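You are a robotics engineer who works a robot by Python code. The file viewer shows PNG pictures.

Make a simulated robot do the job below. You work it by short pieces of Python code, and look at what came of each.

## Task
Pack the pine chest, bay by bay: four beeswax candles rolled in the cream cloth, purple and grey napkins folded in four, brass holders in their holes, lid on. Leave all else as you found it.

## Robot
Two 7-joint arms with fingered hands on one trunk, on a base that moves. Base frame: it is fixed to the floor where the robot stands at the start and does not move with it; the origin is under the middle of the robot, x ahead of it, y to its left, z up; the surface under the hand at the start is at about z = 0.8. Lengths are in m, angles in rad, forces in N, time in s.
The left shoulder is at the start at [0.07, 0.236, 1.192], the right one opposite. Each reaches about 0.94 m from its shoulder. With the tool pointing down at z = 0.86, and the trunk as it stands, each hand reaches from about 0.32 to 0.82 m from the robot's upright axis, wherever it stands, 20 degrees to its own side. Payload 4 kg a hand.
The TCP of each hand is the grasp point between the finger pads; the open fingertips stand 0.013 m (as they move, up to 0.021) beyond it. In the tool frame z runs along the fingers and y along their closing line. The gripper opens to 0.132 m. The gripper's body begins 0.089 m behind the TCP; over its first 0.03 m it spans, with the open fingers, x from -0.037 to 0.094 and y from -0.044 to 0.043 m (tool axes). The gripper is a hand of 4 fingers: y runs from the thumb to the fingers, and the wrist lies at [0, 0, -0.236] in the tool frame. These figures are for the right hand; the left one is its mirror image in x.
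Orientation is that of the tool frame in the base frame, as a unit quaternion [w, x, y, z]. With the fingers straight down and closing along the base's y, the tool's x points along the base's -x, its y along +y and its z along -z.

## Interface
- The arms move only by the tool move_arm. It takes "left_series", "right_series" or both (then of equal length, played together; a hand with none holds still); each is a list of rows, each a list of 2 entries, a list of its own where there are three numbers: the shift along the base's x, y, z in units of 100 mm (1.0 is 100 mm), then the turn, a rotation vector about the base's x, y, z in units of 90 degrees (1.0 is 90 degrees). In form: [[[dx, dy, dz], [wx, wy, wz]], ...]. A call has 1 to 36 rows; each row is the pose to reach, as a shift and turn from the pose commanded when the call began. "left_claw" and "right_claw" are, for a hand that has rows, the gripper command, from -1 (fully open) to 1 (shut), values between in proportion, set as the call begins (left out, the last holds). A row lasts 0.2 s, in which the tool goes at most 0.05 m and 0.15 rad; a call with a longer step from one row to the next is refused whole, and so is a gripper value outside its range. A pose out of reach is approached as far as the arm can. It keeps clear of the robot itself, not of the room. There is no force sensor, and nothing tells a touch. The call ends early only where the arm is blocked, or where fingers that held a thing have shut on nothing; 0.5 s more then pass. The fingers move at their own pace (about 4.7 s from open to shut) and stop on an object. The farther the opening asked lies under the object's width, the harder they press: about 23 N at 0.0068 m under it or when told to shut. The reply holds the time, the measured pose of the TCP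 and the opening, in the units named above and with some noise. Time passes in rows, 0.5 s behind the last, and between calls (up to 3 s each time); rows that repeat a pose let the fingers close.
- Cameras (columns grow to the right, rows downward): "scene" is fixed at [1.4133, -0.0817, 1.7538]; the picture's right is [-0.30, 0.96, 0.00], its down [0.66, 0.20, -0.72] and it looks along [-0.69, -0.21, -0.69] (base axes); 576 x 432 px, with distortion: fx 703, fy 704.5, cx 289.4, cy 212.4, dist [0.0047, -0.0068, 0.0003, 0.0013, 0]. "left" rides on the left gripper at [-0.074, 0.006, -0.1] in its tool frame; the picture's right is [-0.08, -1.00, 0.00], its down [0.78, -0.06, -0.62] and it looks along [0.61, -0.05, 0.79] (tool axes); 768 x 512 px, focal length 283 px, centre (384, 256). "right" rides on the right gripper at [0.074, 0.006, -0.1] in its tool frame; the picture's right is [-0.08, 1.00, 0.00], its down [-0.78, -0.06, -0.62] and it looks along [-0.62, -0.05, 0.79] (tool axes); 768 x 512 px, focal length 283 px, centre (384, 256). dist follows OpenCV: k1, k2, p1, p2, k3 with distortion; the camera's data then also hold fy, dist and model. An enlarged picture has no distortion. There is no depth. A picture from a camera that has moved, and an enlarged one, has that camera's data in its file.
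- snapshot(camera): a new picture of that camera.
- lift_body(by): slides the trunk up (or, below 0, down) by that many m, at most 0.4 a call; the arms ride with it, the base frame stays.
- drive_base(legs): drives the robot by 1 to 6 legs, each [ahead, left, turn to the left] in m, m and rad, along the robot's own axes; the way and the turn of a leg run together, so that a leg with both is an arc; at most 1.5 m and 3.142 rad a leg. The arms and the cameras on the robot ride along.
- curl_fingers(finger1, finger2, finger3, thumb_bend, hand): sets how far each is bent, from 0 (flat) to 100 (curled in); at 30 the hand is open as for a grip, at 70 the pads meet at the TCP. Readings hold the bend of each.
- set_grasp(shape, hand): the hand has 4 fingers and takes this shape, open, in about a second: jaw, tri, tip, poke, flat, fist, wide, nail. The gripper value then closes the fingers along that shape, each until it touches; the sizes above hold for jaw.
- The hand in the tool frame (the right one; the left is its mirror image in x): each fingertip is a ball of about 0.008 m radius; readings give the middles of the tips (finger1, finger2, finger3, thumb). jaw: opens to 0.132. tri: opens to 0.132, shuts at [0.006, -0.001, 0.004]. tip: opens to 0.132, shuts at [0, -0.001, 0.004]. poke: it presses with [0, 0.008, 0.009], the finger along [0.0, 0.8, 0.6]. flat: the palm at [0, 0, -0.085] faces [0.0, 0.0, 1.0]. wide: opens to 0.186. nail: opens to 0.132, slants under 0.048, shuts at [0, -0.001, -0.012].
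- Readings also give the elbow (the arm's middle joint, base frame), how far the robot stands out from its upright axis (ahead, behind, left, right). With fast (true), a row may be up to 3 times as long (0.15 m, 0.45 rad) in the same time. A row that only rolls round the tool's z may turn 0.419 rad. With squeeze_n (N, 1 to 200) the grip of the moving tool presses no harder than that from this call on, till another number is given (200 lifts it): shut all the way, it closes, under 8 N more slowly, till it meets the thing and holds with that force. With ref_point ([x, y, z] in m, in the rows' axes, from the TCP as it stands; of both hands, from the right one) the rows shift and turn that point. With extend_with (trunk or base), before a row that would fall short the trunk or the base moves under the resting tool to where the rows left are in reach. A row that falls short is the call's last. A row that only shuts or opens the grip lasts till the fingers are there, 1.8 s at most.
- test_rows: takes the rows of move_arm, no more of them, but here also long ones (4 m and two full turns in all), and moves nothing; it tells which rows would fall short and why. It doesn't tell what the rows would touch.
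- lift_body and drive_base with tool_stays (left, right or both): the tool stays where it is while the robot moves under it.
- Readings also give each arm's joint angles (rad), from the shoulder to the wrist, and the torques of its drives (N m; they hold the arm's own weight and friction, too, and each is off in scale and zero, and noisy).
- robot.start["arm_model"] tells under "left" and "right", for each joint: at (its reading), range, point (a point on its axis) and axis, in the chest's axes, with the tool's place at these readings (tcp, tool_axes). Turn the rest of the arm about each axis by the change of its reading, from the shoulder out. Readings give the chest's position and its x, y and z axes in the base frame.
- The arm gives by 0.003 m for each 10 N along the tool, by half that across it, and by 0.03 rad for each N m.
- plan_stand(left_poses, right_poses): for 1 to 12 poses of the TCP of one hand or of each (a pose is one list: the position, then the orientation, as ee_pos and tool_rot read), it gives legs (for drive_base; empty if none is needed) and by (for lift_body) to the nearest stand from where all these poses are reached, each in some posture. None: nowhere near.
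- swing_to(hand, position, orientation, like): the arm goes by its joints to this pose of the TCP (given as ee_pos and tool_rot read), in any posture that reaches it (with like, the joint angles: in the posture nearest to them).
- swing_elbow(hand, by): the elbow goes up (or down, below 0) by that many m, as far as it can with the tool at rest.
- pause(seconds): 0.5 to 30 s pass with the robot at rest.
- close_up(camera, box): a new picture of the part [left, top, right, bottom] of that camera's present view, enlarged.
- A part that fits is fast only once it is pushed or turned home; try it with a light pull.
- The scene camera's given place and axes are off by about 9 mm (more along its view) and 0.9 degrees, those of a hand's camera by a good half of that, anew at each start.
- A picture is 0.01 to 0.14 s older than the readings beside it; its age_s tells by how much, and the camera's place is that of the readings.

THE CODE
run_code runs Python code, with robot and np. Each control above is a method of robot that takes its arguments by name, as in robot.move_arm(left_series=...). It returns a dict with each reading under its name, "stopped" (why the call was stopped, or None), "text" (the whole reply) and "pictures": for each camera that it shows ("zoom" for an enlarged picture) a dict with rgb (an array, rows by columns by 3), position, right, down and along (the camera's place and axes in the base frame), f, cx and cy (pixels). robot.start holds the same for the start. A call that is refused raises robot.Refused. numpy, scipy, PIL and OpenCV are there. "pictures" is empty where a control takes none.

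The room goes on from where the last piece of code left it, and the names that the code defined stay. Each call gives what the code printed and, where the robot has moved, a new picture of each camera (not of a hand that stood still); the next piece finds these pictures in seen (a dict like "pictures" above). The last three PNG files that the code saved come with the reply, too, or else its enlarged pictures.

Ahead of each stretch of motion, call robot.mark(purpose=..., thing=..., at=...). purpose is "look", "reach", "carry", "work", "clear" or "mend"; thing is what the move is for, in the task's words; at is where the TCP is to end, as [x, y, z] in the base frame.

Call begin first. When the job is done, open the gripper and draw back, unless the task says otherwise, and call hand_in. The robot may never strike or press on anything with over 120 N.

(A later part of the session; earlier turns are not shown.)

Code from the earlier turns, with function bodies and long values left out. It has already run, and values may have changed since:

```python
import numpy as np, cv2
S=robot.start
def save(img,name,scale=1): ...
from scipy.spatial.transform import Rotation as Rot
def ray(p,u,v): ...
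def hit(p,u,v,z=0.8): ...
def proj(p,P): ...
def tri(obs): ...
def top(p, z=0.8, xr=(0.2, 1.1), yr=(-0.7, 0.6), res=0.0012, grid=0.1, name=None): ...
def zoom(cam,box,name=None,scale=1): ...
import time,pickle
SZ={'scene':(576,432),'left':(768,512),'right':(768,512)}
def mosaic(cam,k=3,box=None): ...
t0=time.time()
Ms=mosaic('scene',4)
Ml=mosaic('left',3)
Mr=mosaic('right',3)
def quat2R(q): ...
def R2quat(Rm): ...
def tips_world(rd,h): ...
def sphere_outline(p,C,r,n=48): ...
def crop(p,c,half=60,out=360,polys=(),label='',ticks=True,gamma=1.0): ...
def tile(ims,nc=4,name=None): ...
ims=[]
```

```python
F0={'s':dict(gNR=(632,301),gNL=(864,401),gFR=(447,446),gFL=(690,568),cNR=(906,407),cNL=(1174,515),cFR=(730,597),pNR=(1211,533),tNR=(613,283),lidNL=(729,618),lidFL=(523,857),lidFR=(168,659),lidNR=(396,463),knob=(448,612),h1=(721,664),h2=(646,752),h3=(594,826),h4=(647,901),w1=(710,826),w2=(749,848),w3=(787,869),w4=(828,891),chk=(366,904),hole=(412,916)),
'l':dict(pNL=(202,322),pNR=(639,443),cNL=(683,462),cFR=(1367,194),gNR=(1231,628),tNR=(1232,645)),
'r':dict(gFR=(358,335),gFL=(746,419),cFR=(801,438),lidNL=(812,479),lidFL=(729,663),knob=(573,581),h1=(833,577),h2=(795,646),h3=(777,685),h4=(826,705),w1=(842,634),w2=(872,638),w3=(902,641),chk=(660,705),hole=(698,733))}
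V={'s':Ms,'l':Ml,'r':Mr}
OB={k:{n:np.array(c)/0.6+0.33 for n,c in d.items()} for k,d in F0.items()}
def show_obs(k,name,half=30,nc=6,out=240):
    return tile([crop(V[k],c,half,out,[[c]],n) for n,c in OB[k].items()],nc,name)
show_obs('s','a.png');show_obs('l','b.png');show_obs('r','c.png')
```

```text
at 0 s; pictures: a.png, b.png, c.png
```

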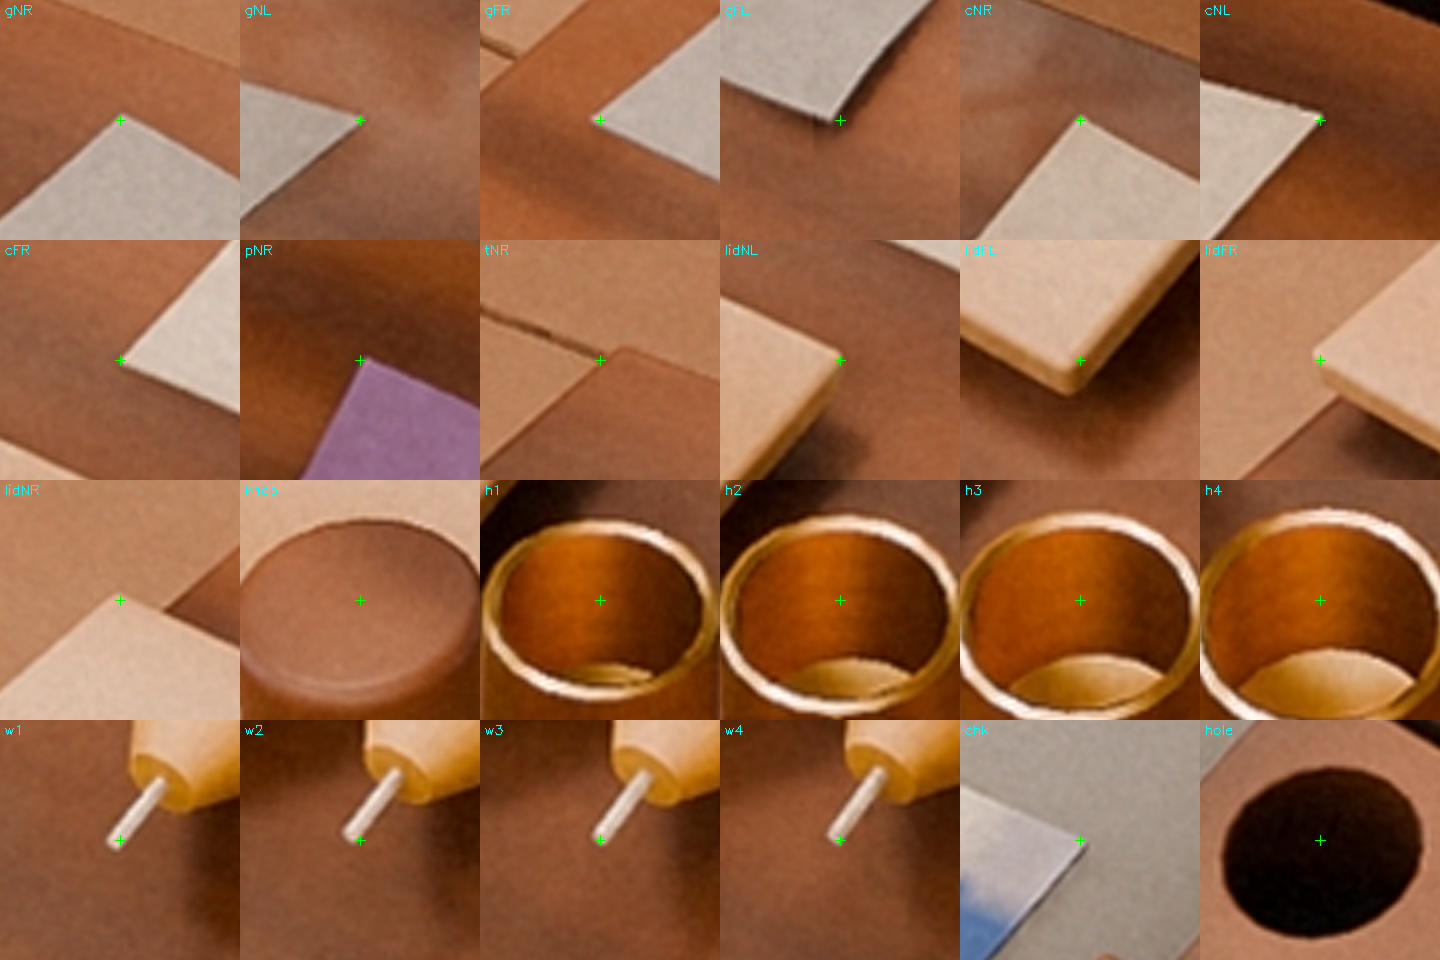

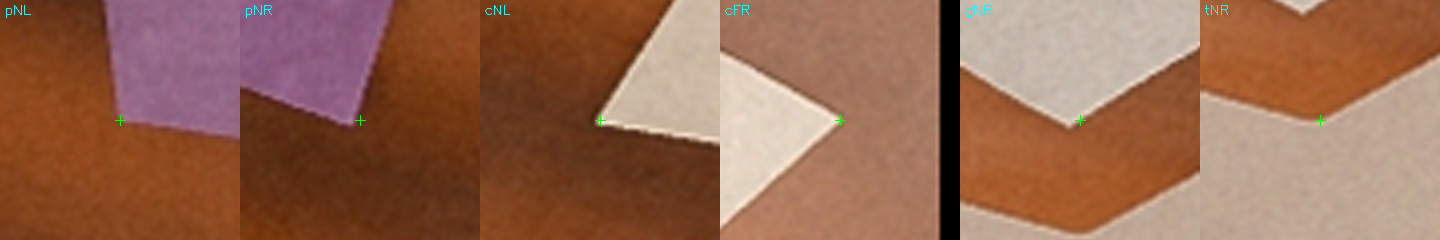

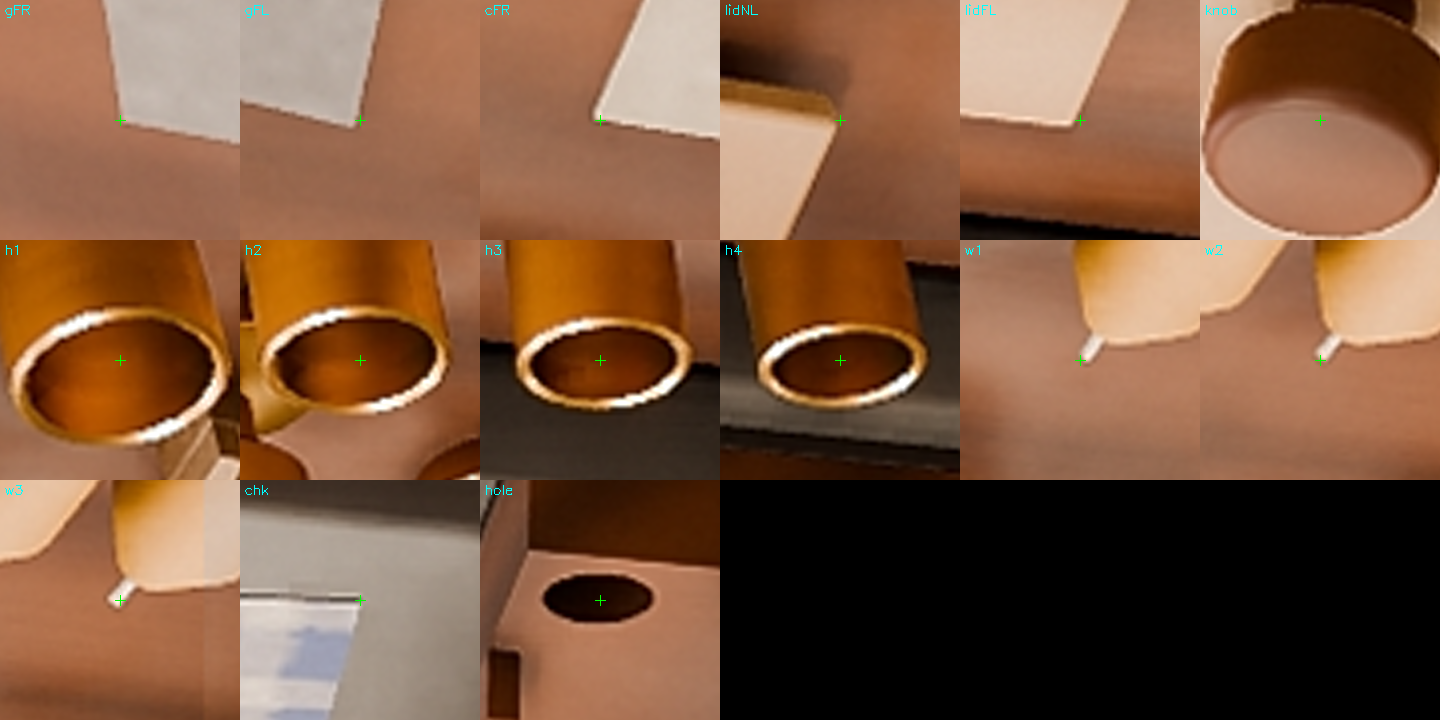

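```python
def adj(k,d,s=4.0):
    for n,o in d.items(): OB[k][n]=OB[k][n]+np.array(o)/s
adj('s',dict(gNR=(2,-7),gNL=(3,-1),gFR=(-8,0),gFL=(-9,1),cNR=(1,-4),cNL=(4,-5),cFR=(1,0),pNR=(5,-4),tNR=(21,-15),lidNL=(5,-4),lidFL=(-11,12),lidFR=(-9,-6),lidNR=(-2,-8),knob=(0,2),h1=(1,10),h2=(-2,15),h3=(-2,17),h4=(0,17),w1=(-7,5),w2=(-11,-4),w3=(-1,-1),w4=(-6,0),chk=(9,6),hole=(3,13)))
adj('l',dict(pNL=(0,0),pNR=(-8,5),cNL=(-4,2),cFR=(1,0),gNR=(-10,8),tNR=(-1,2)))
adj('r',dict(gFR=(2,3),gFL=(-6,8),cFR=(-8,0),lidNL=(-2,-2),lidFL=(-8,7),knob=(0,45),h1=(0,15),h2=(-5,0),h3=(4,3),h4=(2,6),w1=(5,0),w2=(1,-3),w3=(-6,2),chk=(0,4),hole=(-2,-2)))
from scipy.optimize import least_squares
s_=360/220
SIL={}
def silpts(p,T,pts,off=(0,0)): 
    c=proj(p,T)+np.array(off); return np.array(pts)/s_+c-110
TL=tips_world(S,'left');TR=tips_world(S,'right')
NOM={'right':np.array([[0.023,0.074,0.005],[0,0.074,0.005],[-0.023,0.074,0.005],[0,-0.0755,0.004]])};NOM['left']=NOM['right']*[-1,1,1]
SIL['l']=[silpts(Ml,TL[0],[(200,58),(240,46),(285,52),(320,68),(350,98)]),silpts(Ml,TL[1],[(218,44),(260,46),(295,62),(318,92),(325,130)]),silpts(Ml,TL[2],[(240,45),(275,52),(302,72),(316,100)]),silpts(Ml,TL[3],[(41,135),(48,92),(75,57),(115,37),(160,32),(200,38),(230,55)])]
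SIL['r']=[silpts(Mr,TR[0],[(55,110),(60,80),(80,45),(120,15),(160,1)]),silpts(Mr,TR[1],[(57,105),(68,72),(100,43),(140,29),(180,28)]),silpts(Mr,TR[2],[(65,125),(77,90),(110,63),(150,52)]),silpts(Mr,TR[3],[(30,30),(80,18),(130,23),(180,43),(215,80),(227,120)])]
# tips seen from the scene camera: (scene view, hand view, tip in tool frame, pixel)
STIP=[('s','l',NOM['left'][0],silpts(Ms,TL[1],[(123,310)],(0,-40))[0]),('s','l',NOM['left'][3],silpts(Ms,TL[3],[(135,255)],(0,-40))[0]),
      ('s','r',NOM['right'][2],silpts(Ms,TR[1],[(137,322)],(0,-40))[0]),('s','r',NOM['right'][3],silpts(Ms,TR[3],[(163,288)],(0,-40))[0])]
Ml['tool']=(np.array(S['left_ee_pos']),quat2R(S['left_tool_rot']));Mr['tool']=(np.array(S['right_ee_pos']),quat2R(S['right_tool_rot']))
CAL={'scene':np.zeros(6),'left':np.zeros(6),'right':np.zeros(6)}
def corr(p,cal=None,e=None):
    m=(cal or CAL)[p['cam']]
    Rc=np.stack([p['right'],p['down'],p['along']],1)
    pos=np.array(p['position'])+Rc@m[:3]; Rc=Rc@Rot.from_rotvec(m[3:]).as_matrix()
    if e is not None:
        t=p['tool'][0]; E=Rot.from_rotvec(e[3:]).as_matrix(); pos=t+e[:3]+E@(pos-t); Rc=E@Rc
    q=dict(p);q.update(position=pos,right=Rc[:,0],down=Rc[:,1],along=Rc[:,2]);return q
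PLANE={'cloth':['gNR','gNL','gFR','gFL','cNR','cNL','cFR','pNR','pNL'],'lid':['lidNL','lidFL','lidFR','lidNR'],'hold':['h1','h2','h3','h4'],'wick':['w1','w2','w3','w4']}
PLSIG={'cloth':0.0007,'lid':0.0002,'hold':0.0002,'wick':0.0003}
EXTRA=[]
def BA(verbose=True,sig_t=0.002,sig_r=0.004):
    global CAL,PT,ERR,ZP,RT
    names=sorted({n for d in OB.values() for n in d})
    inpl={n:g for g,l in PLANE.items() for n in l}
    names=[n for n in names if sum(n in d for d in OB.values())>1 or n in inpl]
    hv=[k for k in V if V[k]['cam']!='scene' and (OB.get(k) or k in SIL)]
    gs=list(PLANE)
    X0=[]
    for n in names:
        o=[(corr(V[k]),*OB[k][n]) for k in OB if n in OB[k]]
        X0.append(PT[n] if n in PT else (tri(o)[0] if len(o)>1 else hit(*o[0],0.8)))
    x0=np.concatenate([CAL['scene'],CAL['left'],CAL['right'],np.zeros(6*len(hv)),[np.mean([X0[names.index(n)][2] for n in PLANE[g] if n in names]) for g in gs],[0.0085],np.ravel(X0)])
    def un(x):
        cal={'scene':x[:6],'left':x[6:12],'right':x[12:18]};i=18
        err={k:x[i+6*j:i+6*j+6] for j,k in enumerate(hv)};i+=6*len(hv)
        zp=dict(zip(gs,x[i:i+len(gs)]));i+=len(gs)
        return cal,err,zp,x[i],dict(zip(names,x[i+1:].reshape(-1,3)))
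    def res(x,lab=None):
        cal,err,zp,rt,pt=un(x);r=[]
        C={k:corr(V[k],cal,err.get(k)) for k in V}
        for k in OB:
            ns=[n for n in OB[k] if n in pt]
            if not ns: continue
            d=(proj(C[k],np.array([pt[n] for n in ns]))-np.array([OB[k][n] for n in ns]))
            r.append(np.nan_to_num(d.ravel(),nan=100)/1.0)
            if lab is not None: lab+=[(k,n,dd.round(1)) for n,dd in zip(ns,d) if np.abs(dd).max()>2]
        for k in SIL:
            c=corr(V[k],cal);t,Rt=V[k]['tool']
            for T,pts in zip(V[k].get('tips',NOM[V[k]['cam']]),SIL[k]):
                Cc=t+Rt@T
                dd=[]
                for u,v in pts:
                    o,d=ray(c,u,v);dd.append((np.linalg.norm(np.cross(Cc-o,d))-rt)/0.0005)
                r.append(dd)
                if lab is not None: lab.append((k,'sil',(np.array(dd)*0.5).round(1)))
        for ks,kh,T,px in STIP:
            t,Rt=V[kh]['tool'];e=err[kh]
            d=proj(C[ks],t+e[:3]+Rot.from_rotvec(e[3:]).apply(Rt@T))-px;r.append(d/2.5)
            if lab is not None: lab.append((kh,'stip',d.round(1)))
        for n in names:
            if n in inpl: r.append([(pt[n][2]-zp[inpl[n]])/PLSIG[inpl[n]]])
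        r.append(cal['scene']/np.array([.006,.006,.012,.011,.011,.011]))
        for h in('left','right'): r.append(cal[h]/np.array([.004,.004,.006,.006,.006,.006]))
        for k in hv: r.append(err[k]/np.array([sig_t]*3+[sig_r]*3))
        r.append([(rt-0.0083)/0.0005])
        for f in EXTRA: r.append(np.atleast_1d(f(pt,zp,err)))
        return np.concatenate(r)
    sol=least_squares(res,x0,x_scale=0.01,loss='soft_l1',f_scale=2.0)
    CAL,ERR,ZP,RT,PT=un(sol.x)
    if verbose:
        lab=[];res(sol.x,lab)
        cov=np.linalg.inv(sol.jac.T@sol.jac);sd=un(np.sqrt(np.diag(cov)))
        print('cost',sol.cost,'rt',RT)
        for k in CAL: print(k,(CAL[k][:3]*1e3).round(1),np.degrees(CAL[k][3:]).round(2))
        for k in ERR: print(' err',k,(ERR[k][:3]*1e3).round(1),np.degrees(ERR[k][3:]).round(2))
        print({g:(round(ZP[g],4),round(sd[2][g],4)) for g in ZP})
        for l in lab: print(l)
PT={}
BA()
np.set_printoptions(precision=4,suppress=True,linewidth=160)
for n in PT: print(n,PT[n])
```

```text
cost 25.48260312662612 rt 0.009006626991982935
scene [  6.3   5.9 -15.4] [ 0.56 -0.05  0.59]
left [-1.3  5.3 -7.3] [0.12 0.25 0.38]
right [3.2 4.2 4.2] [-0.09  0.01 -0.31]
 err l [ 0.6 -2.9  1. ] [-0.11 -0.07  0.27]
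 err r [-1.   1.7 -0.9] [ 0.32 -0.11 -0.28]
{'cloth': (np.float64(0.8014), np.float64(0.0021)), 'lid': (np.float64(0.8114), np.float64(0.002)), 'hold': (np.float64(0.8451), np.float64(0.002)), 'wick': (np.float64(0.8175), np.float64(0.0021))}
('l', 'sil', array([-0.8, -0.3,  0. ,  0.2,  0. ]))
('l', 'sil', array([-0.3,  0.2,  0.5,  0.1, -0.5]))
('l', 'sil', array([-0.2,  0. , -0. , -0.4]))
('l', 'sil', array([ 0.3,  0.1,  0. , -0.1, -0. ,  0.5,  0.8]))
('r', 'sil', array([-0. ,  0.4,  0.6,  0.4, -0. ]))
('r', 'sil', array([-0.2,  0.1, -0.2, -0.6, -1.1]))
('r', 'sil', array([-0.4, -0.1, -0.1, -0.2]))
('r', 'sil', array([0.9, 0.4, 0. , 0.1, 0.2, 0.3]))
('l', 'stip', array([ 0.2, -2.3]))
('l', 'stip', array([-0.7,  0.8]))
('r', 'stip', array([-0.8,  1. ]))
('r', 'stip', array([-0.1, -2.1]))
cFR [ 0.5345 -0.3202  0.8007]
cNL [0.3403 0.0063 0.8015]
cNR [ 0.265  -0.2347  0.8014]
chk [ 0.8879 -0.4657  0.8198]
gFL [ 0.5145 -0.3605  0.8019]
gFR [ 0.43   -0.6072  0.8014]
gNL [ 0.2678 -0.2719  0.8014]
gNR [ 0.1812 -0.5191  0.8014]
h1 [ 0.6437 -0.2959  0.8451]
h2 [ 0.7365 -0.3229  0.8451]
h3 [ 0.8055 -0.3365  0.8451]
h4 [ 0.8507 -0.2848  0.8451]
hole [ 0.9029 -0.4237  0.8447]
knob [ 0.6457 -0.509   0.8392]
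lidFL [ 0.8201 -0.3849  0.8114]
lidFR [ 0.7264 -0.7078  0.8114]
lidNL [ 0.5655 -0.3116  0.8114]
lidNR [ 0.4716 -0.6343  0.8114]
pNL [0.4209 0.2868 0.8014]
pNR [0.3538 0.0374 0.8015]
tNR [ 0.1529 -0.5452  0.7993]
w1 [ 0.7631 -0.2699  0.8175]
w2 [ 0.7719 -0.2403  0.8175]
w3 [ 0.781  -0.2105  0.8174]
w4 [ 0.7903 -0.1806  0.8175]
at 0 s; pictures: none, as the robot has not moved
```

```python
Cs=corr(Ms);Cl=corr(Ml,e=ERR['l']);Cr=corr(Mr,e=ERR['r'])
a=hit(Cs,613/0.6+5,283/0.6-4,0.8);b=hit(Cs,1381/0.6,582/0.6,0.8);c=hit(Cs,118/0.6,713/0.6,0.8)
print(a,b,c,np.degrees(np.arctan2(*(c-a)[[1,0]])),np.degrees(np.arctan2(*(b-a)[[1,0]]))-90)
TH=np.radians(-16.0)
U=np.array([np.cos(TH),np.sin(TH),0]);Vv=np.array([-np.sin(TH),np.cos(TH),0]);Zz=np.array([0,0,1.])
RT_=np.stack([U,Vv,Zz],1)
def W(u,v,z): return u*U+v*Vv+z*Zz
def T_(P): return np.asarray(P)@RT_
def topv(p,z=0.8,ur=(0.25,0.95),vr=(-0.55,0.45),res=0.0007,grid=0.05,name=None,marks=(),gamma=1):
    us=np.arange(ur[1],ur[0],-res); vs=np.arange(vr[1],vr[0],-res)
    A,B=np.meshgrid(us,vs,indexing='ij')
    P=A[...,None]*U+B[...,None]*Vv+z*Zz
    uv=np.nan_to_num(proj(p,P),nan=-100).astype(np.float32)
    im=np.ascontiguousarray(cv2.remap(p['rgb'],uv[...,0],uv[...,1],cv2.INTER_CUBIC))
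    if gamma!=1: im=np.ascontiguousarray((255*(im/255.)**gamma).astype(np.uint8))
    if grid:
        ov=im.copy()
        for x in np.arange(np.ceil(ur[0]/grid)*grid,ur[1],grid):
            r=int(round((ur[1]-x)/res)); cv2.line(ov,(0,r),(im.shape[1],r),(0,255,255),1)
            for t in (im,ov): cv2.putText(t,f'{x:.2f}',(2,r-2),0,0.4,(0,255,255),1)
        for y in np.arange(np.ceil(vr[0]/grid)*grid,vr[1],grid):
            c=int(round((vr[1]-y)/res)); cv2.line(ov,(c,0),(c,im.shape[0]),(0,255,255),1)
            for t in (im,ov): cv2.putText(t,f'{y:.2f}',(c+2,12),0,0.4,(0,255,255),1)
        im=cv2.addWeighted(im,0.72,ov,0.28,0)
    for m in marks: cv2.drawMarker(im,(int(round((vr[1]-m[1])/res)),int(round((ur[1]-m[0])/res))),(0,255,0),cv2.MARKER_CROSS,11,1)
    if name: save(im,name)
    return im
for n in PT: print(n,T_(PT[n]))
topv(Cs,0.8014,name='a.png')
topv(Cs,0.8175,(0.58,0.86),(-0.15,0.15),0.0003,0.02,name='b.png')
save(Ms['rgb'][1050:1728,1150:2304],'c.png')
```

```text
[ 0.1536 -0.5453  0.8   ] [0.372  0.1702 0.8   ] [ 0.7768 -0.7226  0.8   ] -15.876637589211866 -16.97576976043078
cFR [ 0.602  -0.1605  0.8007]
cNL [0.3253 0.0999 0.8015]
cNR [ 0.3194 -0.1525  0.8014]
chk [ 0.9819 -0.2029  0.8198]
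gFL [ 0.594  -0.2047  0.8019]
gFR [ 0.5808 -0.4651  0.8014]
gNL [ 0.3324 -0.1876  0.8014]
gNR [ 0.3173 -0.449   0.8014]
h1 [ 0.7003 -0.107   0.8451]
h2 [ 0.797  -0.1074  0.8451]
h3 [ 0.867  -0.1015  0.8451]
h4 [ 0.8962 -0.0392  0.8451]
hole [ 0.9847 -0.1584  0.8447]
knob [ 0.761  -0.3113  0.8392]
lidFL [ 0.8944 -0.144   0.8114]
lidFR [ 0.8934 -0.4801  0.8114]
lidNL [ 0.6295 -0.1437  0.8114]
lidNR [ 0.6281 -0.4797  0.8114]
pNL [0.3255 0.3917 0.8014]
pNR [0.3298 0.1335 0.8015]
tNR [ 0.2972 -0.482   0.7993]
w1 [ 0.808  -0.0491  0.8175]
w2 [ 0.8082 -0.0182  0.8175]
w3 [0.8087 0.013  0.8174]
w4 [0.8095 0.0443 0.8175]
at 0 s; pictures: a.png, b.png, c.png
```

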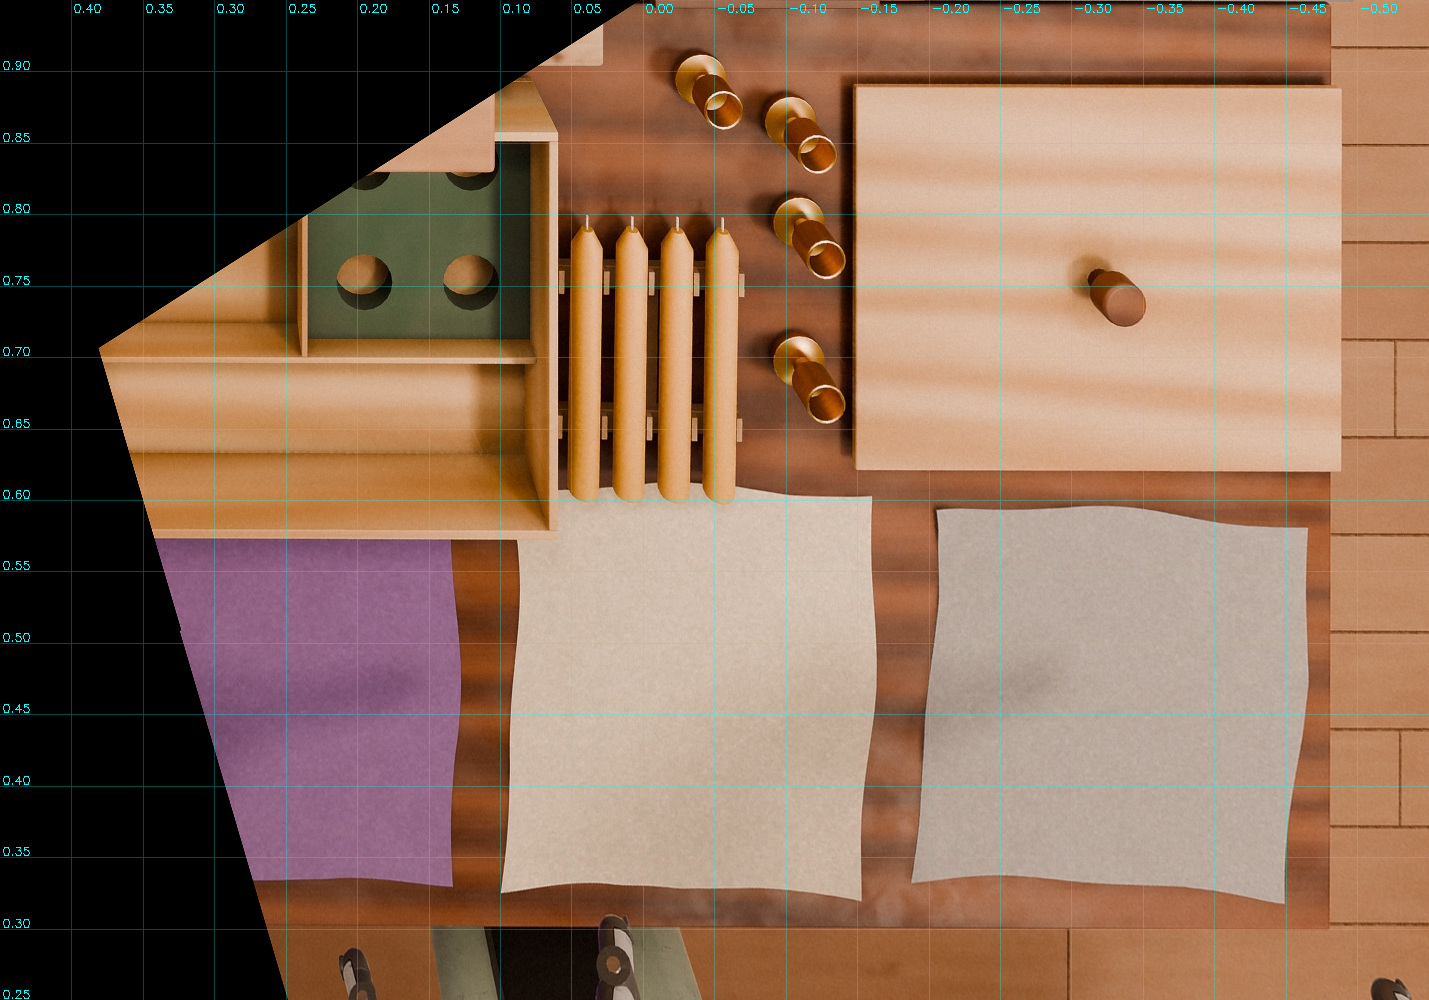

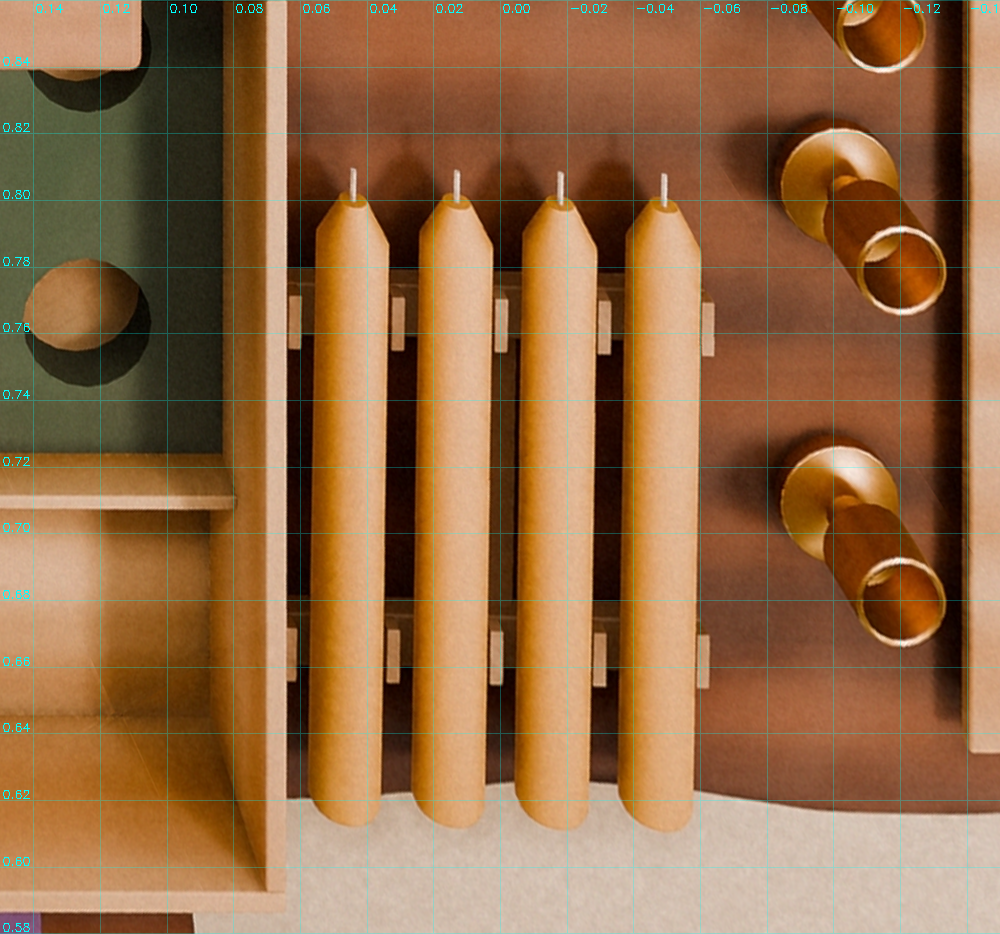

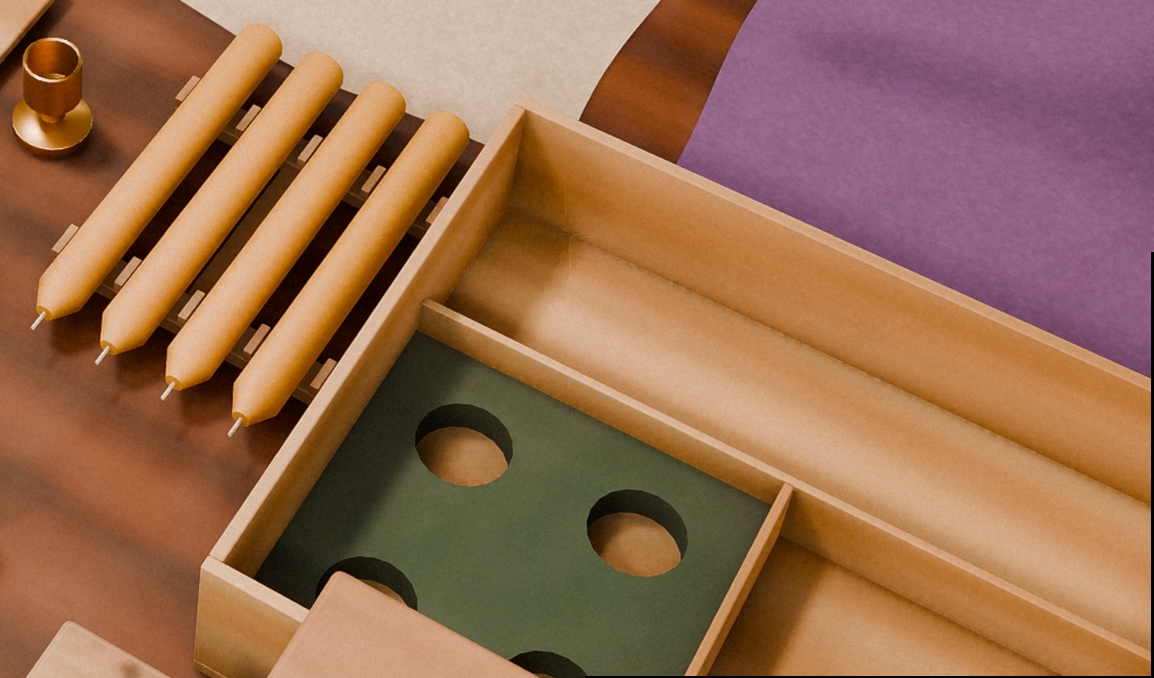

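```python
def cs(u,v,z): return T_(hit(Cs,u+1150,v+1050,z))
def vert(c,top_px,bot_px,zb):
    B=hit(c,*bot_px,zb);o,d=ray(c,*top_px);t=np.dot(B[:2]-o[:2],d[:2])/np.dot(d[:2],d[:2]);P=o+t*d
    return T_(B),T_(P)
o_=np.array([1150,1050])
print('outer FR',vert(Cs,o_+(201,566),o_+(194,668),0.8))
print('inner NR',vert(Cs,o_+(524,109),o_+(508,207),0.806))
print('hole',vert(Cs,o_+(464,404),o_+(463,427),0.806))
for z in (0.856,0.86,0.865):
    print(z,cs(201,566,z),cs(517,97,z),cs(1150,379,z),cs(524,109,z),cs(219,560,z))
for z in (0.835,0.84,0.845): print('div',z,cs(429,299,z),cs(422,305,z),cs(789,485,z),cs(1150,655,z),cs(690,677,z))
for z in (0.818,0.82,0.822): print('green',z,cs(417,332,z),cs(255,578,z),cs(464,445,z),cs(637,533,z),cs(415,440,z),cs(513,452,z))
print('floor',cs(508,207,0.806),cs(1150,505,0.806),cs(779,538,0.806))
save(Mr['rgb'][800:1536,1400:2304][::-1,::-1],'a.png',1.5)
```

```text
outer FR (array([0.8956, 0.0791, 0.8   ]), array([0.8956, 0.079 , 0.8704]))
inner NR (array([0.6373, 0.0848, 0.806 ]), array([0.6375, 0.0841, 0.87  ]))
hole (array([0.7486, 0.118 , 0.806 ]), array([0.749 , 0.1169, 0.8214]))
0.856 [0.8876 0.075  0.856 ] [0.6212 0.075  0.856 ] [0.6206 0.3414 0.856 ] [0.6256 0.0804 0.856 ] [0.8819 0.0793 0.856 ]
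0.86 [0.8898 0.0761 0.86  ] [0.6246 0.0761 0.86  ] [0.624  0.3413 0.86  ] [0.629  0.0814 0.86  ] [0.8842 0.0804 0.86  ]
0.865 [0.8926 0.0775 0.865 ] [0.6288 0.0775 0.865 ] [0.6283 0.3412 0.865 ] [0.6332 0.0828 0.865 ] [0.887  0.0818 0.865 ]
div 0.835 [0.7202 0.0856 0.835 ] [0.7244 0.0846 0.835 ] [0.7249 0.2404 0.835 ] [0.7226 0.377  0.835 ] [0.8204 0.2404 0.835 ]
div 0.84 [0.7238 0.0869 0.84  ] [0.728  0.0859 0.84  ] [0.7285 0.2409 0.84  ] [0.7262 0.3767 0.84  ] [0.8235 0.2408 0.84  ]
div 0.845 [0.7275 0.0882 0.845 ] [0.7316 0.0872 0.845 ] [0.7321 0.2414 0.845 ] [0.7298 0.3764 0.845 ] [0.8265 0.2413 0.845 ]
green 0.818 [0.7254 0.0845 0.818 ] [0.86   0.0843 0.818 ] [0.764  0.1246 0.818 ] [0.7642 0.1979 0.818 ] [0.7723 0.1074 0.818 ] [0.7566 0.1423 0.818 ]
green 0.82 [0.7268 0.0851 0.82  ] [0.8611 0.0848 0.82  ] [0.7654 0.1251 0.82  ] [0.7655 0.1982 0.82  ] [0.7736 0.1078 0.82  ] [0.7579 0.1426 0.82  ]
green 0.822 [0.7282 0.0856 0.822 ] [0.8622 0.0853 0.822 ] [0.7667 0.1255 0.822 ] [0.7669 0.1985 0.822 ] [0.7749 0.1083 0.822 ] [0.7593 0.143  0.822 ]
floor [0.6373 0.0848 0.806 ] [0.637  0.3596 0.806 ] [0.7288 0.2434 0.806 ]
at 0 s; pictures: a.png
```

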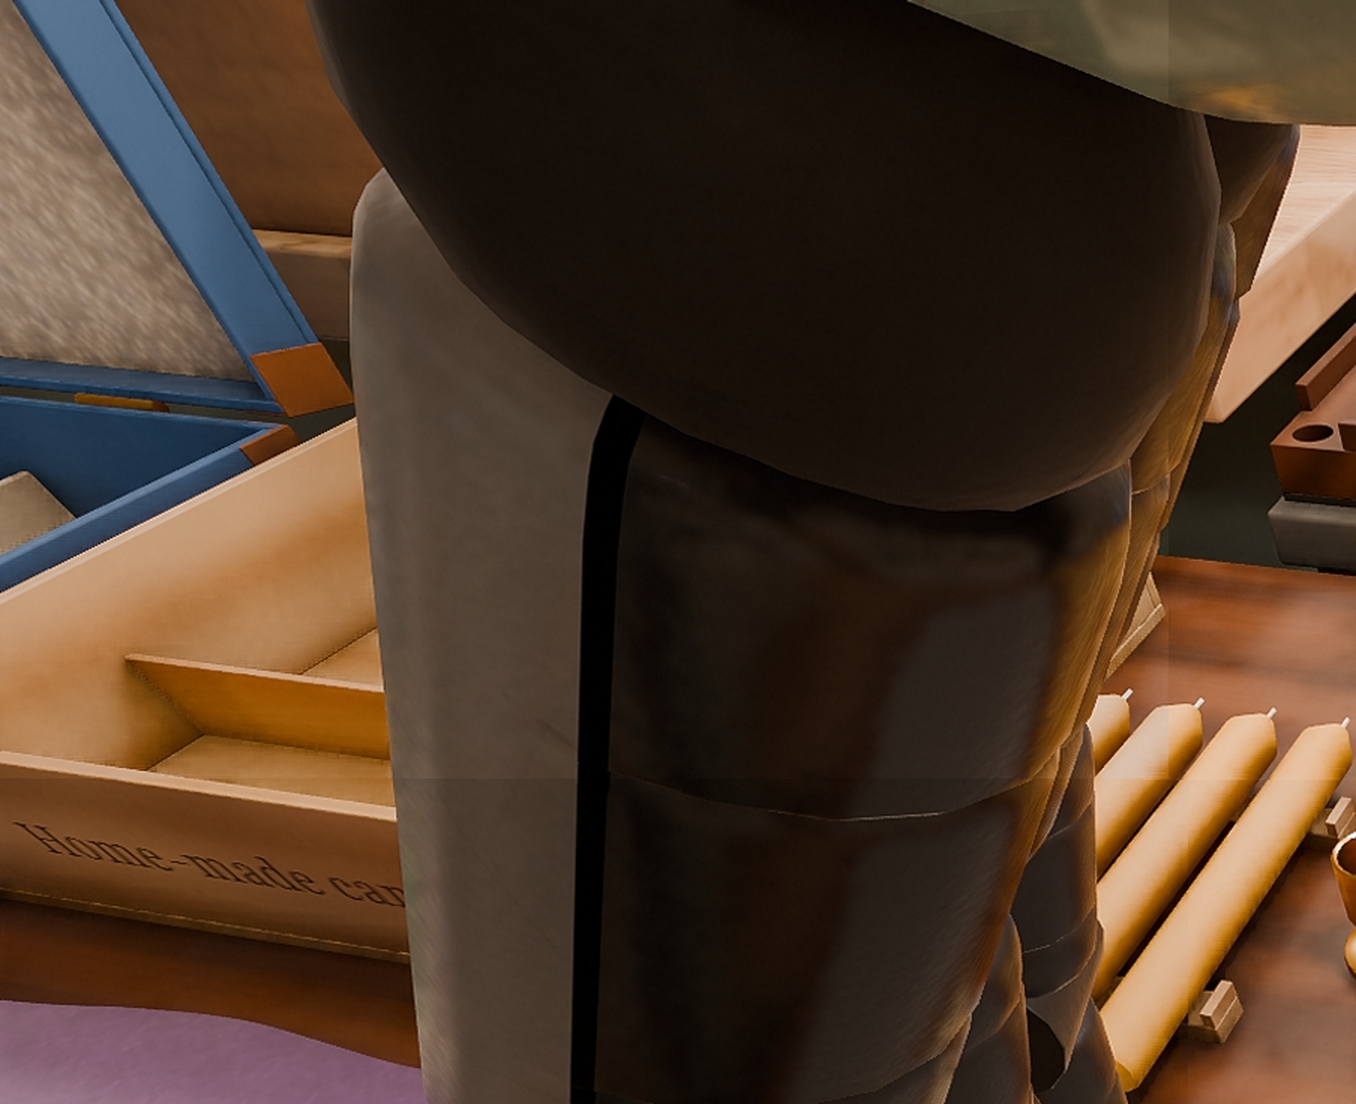

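```python
from scipy.spatial.transform import Slerp
from scipy.interpolate import CubicSpline, PchipInterpolator
RD=S
CMD={h:[np.array(S[h+'_ee_pos']),quat2R([0,0,1,0])] for h in('left','right')}
def ori(yaw,roll=0,pitch=0):
    """tool y points along table angle yaw (deg, 0=+u, 90=+v), z down; roll>0 lifts the finger side; pitch about tool y"""
    y=np.cos(np.radians(yaw))*U+np.sin(np.radians(yaw))*Vv; z=-Zz; x=np.cross(y,z)
    Rm=np.stack([x,y,z],1)
    return Rm@Rot.from_euler('x',-roll,degrees=True).as_matrix()@Rot.from_euler('y',pitch,degrees=True).as_matrix()
def dense(start,wps,blend=0.03,n=40):
    P=[start[0]]+[np.asarray(w[0],float) for w in wps];Rs=[start[1]]
    for w in wps: Rs.append(Rs[-1] if w[1] is None else w[1])
    sl=Slerp(np.arange(len(Rs)),Rot.from_matrix(np.array(Rs)))
    N=len(P)-1;Ls=[np.linalg.norm(P[i+1]-P[i]) for i in range(N)]
    lin=lambda s:P[min(int(s),N-1)]+(P[min(int(s),N-1)+1]-P[min(int(s),N-1)])*(s-min(int(s),N-1))
    ss=np.linspace(0,N,N*n*5+1);pts=np.array([lin(s) for s in ss]);rs=ss.copy()
    for i in range(1,N):
        b=wps[i-1][2] if len(wps[i-1])>2 else blend
        if b<=0: continue
        a=min(0.5,b/max(Ls[i-1],1e-6));c=min(0.5,b/max(Ls[i],1e-6))
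        m=(ss>i-a)&(ss<i+c);t=((ss[m]-(i-a))/(a+c))[:,None]
        pts[m]=(1-t)**2*lin(i-a)+2*t*(1-t)*P[i]+t**2*lin(i+c)
        rs[m]=((1-t)**2*(i-a)+2*t*(1-t)*i+t**2*(i+c))[:,0]
    return pts,sl(np.clip(rs,0,N))
def path(start,wps,v=0.2,w=0.65,blend=0.03,n=None,vend=None,ramp=0.6):
    pts,rs=dense(start,wps,blend)
    d=np.linalg.norm(np.diff(pts,axis=0),axis=1);a=(rs[1:]*rs[:-1].inv()).magnitude()
    vv=np.full(len(d),v)
    if vend is not None:
        rem=np.cumsum(d[::-1])[::-1];vv=np.minimum(v,vend[0]+np.maximum(0,rem-vend[1])*2.5)
    c=np.concatenate([[0],np.cumsum(np.maximum(np.maximum(d/vv,a/w),1e-9))]);T=c[-1]
    ramp=min(ramp,T);Tt=T+ramp
    if n is None: n=max(1,int(np.ceil(Tt/0.2)))
    t=np.linspace(0,Tt,2001);sp=np.clip(np.minimum(t,Tt-t)/max(ramp,1e-6),0,1);sp=sp*sp*(3-2*sp);s=np.cumsum(sp);s=(s-s[0])/(s[-1]-s[0])*T
    sk=np.interp(np.linspace(0,Tt,n+1)[1:],t,s);idx=np.interp(sk,c,np.arange(len(c)))
    sl=Slerp(np.arange(len(c)),rs)
    return [(np.array([np.interp(i,np.arange(len(c)),pts[:,k]) for k in range(3)]),sl(i).as_matrix()) for i in idx]
def rows(h,poses,start=None):
    p0,R0=start or CMD[h]
    return [[[float(x) for x in (p-p0)*10],[float(x) for x in Rot.from_matrix(Rm@R0.T).as_rotvec()/(np.pi/2)]] for p,Rm in poses]
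def claw(w): return float(np.clip(1-w/0.066,-1,1))
LOG=[]
def status(r,hs=('left','right')):
    for h in hs:
        p=np.array(r[h+'_ee_pos']);dR=Rot.from_matrix(quat2R(r[h+'_tool_rot'])@CMD[h][1].T).as_rotvec()
        print(h,'uvz',T_(p),'err mm',(T_(p-CMD[h][0])*1e3).round(1),'deg',np.degrees(T_(dR)).round(1),'w',r[h+'_width'],'bend',r[h+'_bend'],'q',np.round(r[h+'_joint angles'],2))
    print('t',r['time_s'],'stopped',r['stopped'],'base',r['robot x, y, heading'],'chest z',r['chest position'][2])
def go(left=None,right=None,lw=None,rw=None,quiet=False,**kw):
    global RD
    ps={h:list(p) for h,p in(('left',left),('right',right)) if p is not None}
    n=max(len(p) for p in ps.values())
    for h in ps: ps[h]+=[ps[h][-1]]*(n-len(ps[h]))
    for i in range(0,n,36):
        a=dict(kw)
        for h in ps: a[h+'_series']=rows(h,ps[h][i:i+36])
        if i==0:
            if lw is not None: a['left_claw']=claw(lw)
            if rw is not None: a['right_claw']=claw(rw)
        RD=robot.move_arm(**a);LOG.append(RD)
        for h in ps: CMD[h]=list(ps[h][i:i+36][-1])
        if RD['stopped']: print(RD['text']);break
    if not quiet: status(RD,list(ps))
    return RD
def test(left=None,right=None):
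    a={h+'_series':rows(h,p) for h,p in(('left',left),('right',right)) if p is not None}
    r=robot.test_rows(**a);print(r['text']);return r
# reach tests
Rg=ori(90,22)
print(T_(Rg.T))
test(right=[(W(0.73,-0.05,0.89),Rg),(W(0.73,-0.05,0.812),Rg),(W(0.72,0.045,0.812),Rg),(W(0.72,0.045,0.89),Rg),(W(0.42,-0.05,0.87),ori(180,22)),(W(0.42,-0.05,0.81),ori(180,22))])
test(left=[(W(0.42,0.2,0.98),ori(180)),(W(0.345,0.05,0.88),ori(180)),(W(0.345,0.05,0.82),ori(180)),(W(0.45,0.05,0.9),ori(180)),(W(0.58,0.05,0.82),ori(180))],
     right=[(W(0.42,-0.2,0.98),ori(180)),(W(0.345,-0.11,0.88),ori(180)),(W(0.345,-0.11,0.82),ori(180)),(W(0.45,-0.11,0.9),ori(180)),(W(0.58,-0.11,0.82),ori(180))])
```

```text
[[-1.      0.      0.    ]
 [ 0.      0.9272  0.3746]
 [ 0.      0.3746 -0.9272]]
right hand would fall short: row 1, 2, 3, 4, 5, 6 (row 1: joint 1, 2 at its end (1 is at the shoulder); short by 0.02 m and 0.017 rad; another posture of the arm reaches the last pose; with extend_with the robot looks for a place from which the rows are in reach)
right fingertips at the last pose, as now bent (base frame): [[0.315, -0.165, 0.834], [0.321, -0.143, 0.833], [0.327, -0.121, 0.833], [0.454, -0.182, 0.78]]
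right hand would fall short: row 2, 3, 4 (row 2: joint 4 at its end (1 is at the shoulder); short by 0.133 m and 0.0 rad; another posture of the arm reaches the last pose; with extend_with the robot looks for a place from which the rows are in reach)
left fingertips at the last pose, as now bent (base frame): [[0.506, -0.068, 0.816], [0.499, -0.09, 0.816], [0.493, -0.112, 0.816], [0.643, -0.132, 0.816]]
right fingertips at the last pose, as now bent (base frame): [[0.449, -0.266, 0.815], [0.455, -0.244, 0.815], [0.461, -0.222, 0.815], [0.598, -0.286, 0.817]]
at 0 s; pictures: scene
```

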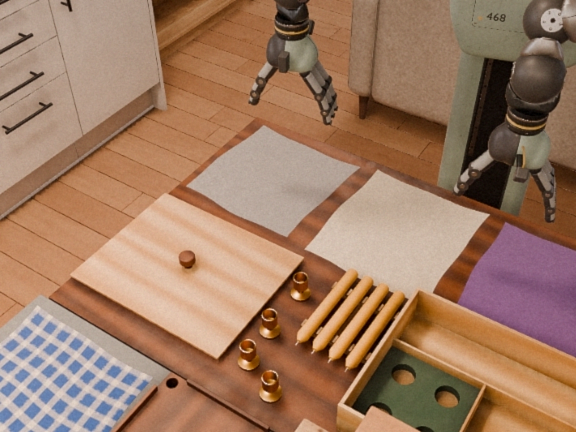

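```python
AM=S['arm_model']
def rodr(a,t):
    K=np.array([[0,-a[2],a[1]],[a[2],0,-a[0]],[-a[1],a[0],0]]);return np.eye(3)+np.sin(t)*K+(1-np.cos(t))*K@K
_A={h:dict(at=np.array(AM[h]['at']),rng=np.array(AM[h]['range']),pt=np.array(AM[h]['point']),ax=np.array(AM[h]['axis'])/np.linalg.norm(AM[h]['axis'],axis=1)[:,None],tcp=np.array(AM[h]['tcp']),R=Rot.from_matrix(np.array(AM[h]['tool_axes']).T).as_matrix()) for h in AM}
def chest(rd=None):
    rd=rd or RD; return np.array(rd['chest position']),np.array(rd['chest axes']).T
def chest_at(u,v,yaw,z=1.192): return W(u,v,z),rodr([0,0,1],TH+np.radians(yaw))
def fk(h,q,ch=None):
    A=_A[h];p,Rm=ch or chest();p=p.copy();Rm=Rm.copy();pts=[];axs=[]
    for i in range(7):
        c=p+Rm@A['pt'][i];pts.append(c);axs.append(Rm@A['ax'][i])
        Rm=Rm@rodr(A['ax'][i],q[i]-A['at'][i]);p=c-Rm@A['pt'][i]
    return p+Rm@A['tcp'],Rm@A['R'],np.array(pts),np.array(axs)
def ik(h,p,Rm,q0,ch=None,it=60,center=0.0):
    q=np.array(q0,float);lo,hi=_A[h]['rng'].T;lo=lo+0.02;hi=hi-0.02
    for k in range(it):
        pp,RR,pts,axs=fk(h,q,ch)
        e=np.concatenate([p-pp,0.3*Rot.from_matrix(Rm@RR.T).as_rotvec()])
        if np.linalg.norm(e)<2e-5 and (center==0 or k>it-10): break
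        J=np.vstack([np.cross(axs,pp-pts).T,0.3*axs.T]);free=np.ones(7)
        for _ in range(3):
            Jf=J*free;Ji=Jf.T@np.linalg.inv(Jf@Jf.T+1e-4*np.eye(6));dq=Ji@e
            if center and k<it-10:
                x=(q-(lo+hi)/2)/((hi-lo)/2);dq+=(np.eye(7)-Ji@Jf)@(-center*x**3*free)
            bad=((q<=lo)&(dq<0))|((q>=hi)&(dq>0))
            if not (bad&(free>0)).any(): break
            free[bad]=0
        m=np.abs(dq).max();q=np.clip(q+dq*min(1,0.3/max(m,1e-9)),lo,hi)
    return q,float(np.linalg.norm(e))
def margin(h,q): lo,hi=_A[h]['rng'].T;return float(np.minimum(q-lo,hi-q).min())
def family(h,p,Rm,ch=None,n=120,seed=0):
    rg=np.random.default_rng(seed);lo,hi=_A[h]['rng'].T;out=[]
    for _ in range(n):
        q,e=ik(h,p,Rm,rg.uniform(lo,hi),ch)
        if e<1e-3 and all(np.abs(q-o).max()>0.3 for o in out): out.append(q)
    out.sort(key=lambda q:q[0]);return out
for h in('left','right'): print(fk(h,S[h+'_joint angles'])[0],S[h+'_ee_pos'])
def showfam(h,p,Rm,ch=None):
    print(h,T_(p))
    for q in family(h,p,Rm,ch): print('  ',q.round(2),'m',round(margin(h,q),2),'elbow',T_(fk(h,q,ch)[2][3]).round(2))
showfam('right',*CMD['right'])
showfam('right',W(0.73,-0.05,0.815),Rg)
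showfam('right',W(0.42,-0.05,0.815),ori(180,22))
showfam('right',W(0.345,-0.11,0.815),ori(180))
showfam('left',W(0.345,0.05,0.815),ori(180))
```

```text
[0.481  0.0167 0.9717] [0.4842, 0.0148, 0.97]
[ 0.3755 -0.3906  1.0125] [0.3781, -0.3921, 1.0104]
right [ 0.4715 -0.2727  1.0104]
   [-0.14  2.11  0.27  2.24 -1.29  0.47  0.85] m 0.17 elbow [ 0.27 -0.47  1.37]
   [-0.07  2.55 -0.11  2.27 -0.71  0.57  0.95] m 0.02 elbow [ 0.24 -0.38  1.47]
   [ 2.46 -0.38  2.09  2.26  0.93  0.54  1.29] m 0.03 elbow [ 0.32 -0.05  1.44]
   [ 2.83 -0.05  2.55  2.29  0.26  0.61  1.16] m 0.02 elbow [ 0.26 -0.17  1.52]
right [ 0.73  -0.05   0.815]
   [ 0.77 -0.07  0.32  1.15  0.38 -1.87 -1.85] m 0.13 elbow [ 0.38 -0.12  0.96]
   [ 0.77 -0.11  0.46  1.18 -0.01 -1.87 -1.55] m 0.14 elbow [ 0.38 -0.11  0.96]
   [ 0.83 -0.01  0.14  1.03  0.92 -1.91 -2.27] m 0.1 elbow [ 0.4  -0.13  0.98]
   [ 0.84 -0.13  0.69  1.1  -0.67 -1.89 -1.06] m 0.12 elbow [ 0.39 -0.11  0.98]
   [ 1.   -0.03  0.91  0.75 -1.43 -1.94 -0.4 ] m 0.04 elbow [ 0.43 -0.14  1.02]
   [ 1.26  0.52 -1.06  0.74 -1.44 -0.09  0.4 ] m 0.02 elbow [ 0.47 -0.26  1.11]
   [ 1.39  0.57 -1.45  0.86 -1.28  0.2   0.56] m 0.19 elbow [ 0.47 -0.28  1.14]
   [ 1.55 -0.11  1.93  0.74  1.45 -0.1   2.76] m 0.02 elbow [ 0.46 -0.1   1.17]
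   [ 1.64  0.58 -2.09  1.04 -0.87  0.54  0.92] m 0.48 elbow [ 0.47 -0.28  1.2 ]
   [ 1.7  -0.04  2.38  0.89  1.22  0.28  2.54] m 0.18 elbow [ 0.47 -0.12  1.21]
   [ 1.82  0.49 -2.55  1.15 -0.4   0.68  1.28] m 0.02 elbow [ 0.47 -0.26  1.24]
right [ 0.42  -0.05   0.815]
   [ 1.48  0.69 -1.71  1.87 -1.45  0.26 -0.12] m 0.02 elbow [ 0.46 -0.32  1.16]
   [ 1.83  0.59 -2.21  1.93 -1.04  0.43 -0.01] m 0.36 elbow [ 0.47 -0.29  1.25]
   [ 2.04  0.42 -2.54  1.96 -0.69  0.52  0.11] m 0.03 elbow [ 0.46 -0.25  1.31]
right [ 0.345 -0.11   0.815]
left [0.345 0.05  0.815]
   [ 1.57  0.04 -1.78  1.96 -1.37 -0.08  0.06] m 0.09 elbow [0.34 0.33 1.19]
   [ 1.93 -0.1  -2.11  2.01 -0.91  0.1   0.19] m 0.31 elbow [0.33 0.28 1.3 ]
   [ 2.29 -0.38 -2.42  2.05 -0.33  0.21  0.4 ] m 0.02 elbow [0.29 0.17 1.38]
at 0 s; pictures: none, as the robot has not moved
```

```python
def best(h,p,Rm,ch):
    b=(-1,None)
    for q0 in ([1.8,0.5,-2.1,1.5,-0.9,0.4,0],[1.4,0.6,-1.8,1.2,-1.0,0.3,0.8 if h=='right' else -0.8]):
        q,e=ik(h,p,Rm,q0,ch,it=45,center=0.15)
        m=margin(h,q) if e<1e-3 else -e
        if m>b[0]: b=(m,q)
    return b
PA=[('right',W(0.73,-0.05,0.815),Rg),('right',W(0.715,0.045,0.815),Rg),('right',W(0.41,-0.03,0.815),ori(180,22)),('right',W(0.345,-0.11,0.815),ori(180)),('right',W(0.38,-0.11,0.92),ori(180)),('left',W(0.345,0.05,0.815),ori(180)),('left',W(0.38,0.05,0.92),ori(180)),('left',W(0.585,0.05,0.815),ori(180)),('left',W(0.47,-0.03,0.82),ori(180)),('left',W(0.68,0.246,0.83),ori(180)),('right',W(0.68,0.19,0.83),ori(180))]
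for (u,v,yaw,z) in [(0,0,16,1.192),(0,0,16,1.3),(0,0,0,1.192),(0,0,0,1.25),(0,0,0,1.12),(0,0,5,1.192),(0,0.03,0,1.192),(0,0.05,0,1.192),(-0.02,0.05,3,1.192),(0,0.08,0,1.192),(0,0.05,0,1.25)]:
    ch=chest_at(u,v,yaw,z)
    print((u,v,yaw,z),[round(best(h,p,Rm,ch)[0],2) for h,p,Rm in PA])
```

```text
(0, 0, 16, 1.192) [0.34, 0.36, 0.24, -0.0, -0.01, 0.31, 0.33, 0.05, 0.11, -0.03, -0.03]
(0, 0, 16, 1.3) [0.48, 0.49, 0.27, 0.21, 0.11, 0.25, 0.3, -0.01, 0.09, -0.04, -0.04]
(0, 0, 0, 1.192) [0.13, 0.08, 0.28, 0.22, 0.23, 0.29, 0.28, 0.23, 0.27, 0.18, -0.08]
(0, 0, 0, 1.25) [-0.0, -0.01, 0.27, 0.25, 0.24, 0.27, 0.28, 0.23, 0.26, 0.23, -0.09]
(0, 0, 0, 1.12) [0.21, 0.2, 0.29, 0.13, 0.2, 0.24, 0.26, 0.22, 0.28, 0.14, -0.08]
(0, 0, 5, 1.192) [0.42, 0.38, 0.27, 0.15, 0.15, 0.3, 0.3, 0.22, 0.27, 0.26, -0.06]
(0, 0.03, 0, 1.192) [0.17, 0.18, 0.27, 0.18, 0.2, 0.3, 0.3, 0.22, 0.27, 0.18, -0.07]
(0, 0.05, 0, 1.192) [0.18, 0.24, 0.26, 0.17, 0.18, 0.3, 0.31, 0.22, 0.27, 0.19, -0.05]
(-0.02, 0.05, 3, 1.192) [0.09, 0.15, 0.24, 0.19, 0.15, 0.3, 0.31, 0.21, 0.24, 0.1, -0.05]
(0, 0.08, 0, 1.192) [0.18, 0.3, 0.24, 0.15, 0.14, 0.3, 0.32, 0.21, 0.24, 0.19, -0.04]
(0, 0.05, 0, 1.25) [0.03, 0.05, 0.26, 0.22, 0.2, 0.28, 0.3, 0.22, 0.25, 0.23, -0.06]
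at 0 s; pictures: none, as the robot has not moved
```

```python
print('sofa leg',T_(hit(Cs,871/0.6,283/0.6,0.0)),'cabinet',T_(hit(Cs,400/0.6,264/0.6,0.0)))
ch=chest_at(0,0,3,1.192)
Rg=ori(90,22)
ph=W(0.725,-0.075,0.94)
m,qh=best('right',ph,Rg,ch);print(m,qh.round(2))
q0=np.array(S['right_joint angles'])
for s in np.linspace(0,1,11):
    p,Rm,pts,_=fk('right',q0+(qh-q0)*s,ch);print(round(s,1),T_(p).round(3),T_(Rm[:,2]).round(2),'elbow',T_(pts[3]).round(2))
for P in [(0.40,0.20,0.98),(0.42,0.22,1.0)]: print(best('left',W(*P),ori(180),ch))
```

```text
sofa leg [-0.8487 -0.765   0.    ] cabinet [-0.4455 -1.5151  0.    ]
0.3994640465105972 [ 1.79  0.17 -2.17  0.71 -1.05  0.86  0.79]
0.0 [ 0.392 -0.369  1.014] [ 0.   -0.01 -1.  ] elbow [ 0.15 -0.52  1.38]
0.1 [ 0.412 -0.39   0.997] [ 0.05  0.23 -0.97] elbow [ 0.12 -0.55  1.32]
0.2 [ 0.434 -0.391  0.965] [ 0.1   0.46 -0.89] elbow [ 0.11 -0.57  1.25]
0.3 [ 0.461 -0.368  0.925] [ 0.11  0.63 -0.76] elbow [ 0.13 -0.57  1.19]
0.4 [ 0.492 -0.32   0.887] [ 0.08  0.76 -0.64] elbow [ 0.17 -0.56  1.13]
0.5 [ 0.523 -0.255  0.857] [ 0.01  0.83 -0.56] elbow [ 0.23 -0.53  1.1 ]
0.6 [ 0.551 -0.187  0.838] [-0.08  0.84 -0.53] elbow [ 0.29 -0.49  1.09]
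0.7 [ 0.578 -0.129  0.83 ] [-0.16  0.8  -0.57] elbow [ 0.35 -0.43  1.1 ]
0.8 [ 0.612 -0.092  0.837] [-0.2   0.71 -0.68] elbow [ 0.39 -0.37  1.14]
0.9 [ 0.662 -0.076  0.868] [-0.15  0.56 -0.81] elbow [ 0.42 -0.31  1.19]
1.0 [ 0.725 -0.075  0.94 ] [ 0.    0.37 -0.93] elbow [ 0.42 -0.25  1.25]
(0.12415179613499494, array([ 2.1507,  0.7184, -1.9188,  2.2391, -1.3419,  0.368 , -0.1367]))
(0.08930960077611338, array([ 2.1976,  0.7427, -1.944 ,  2.16  , -1.3768,  0.4146, -0.2521]))
at 0 s; pictures: none, as the robot has not moved
```

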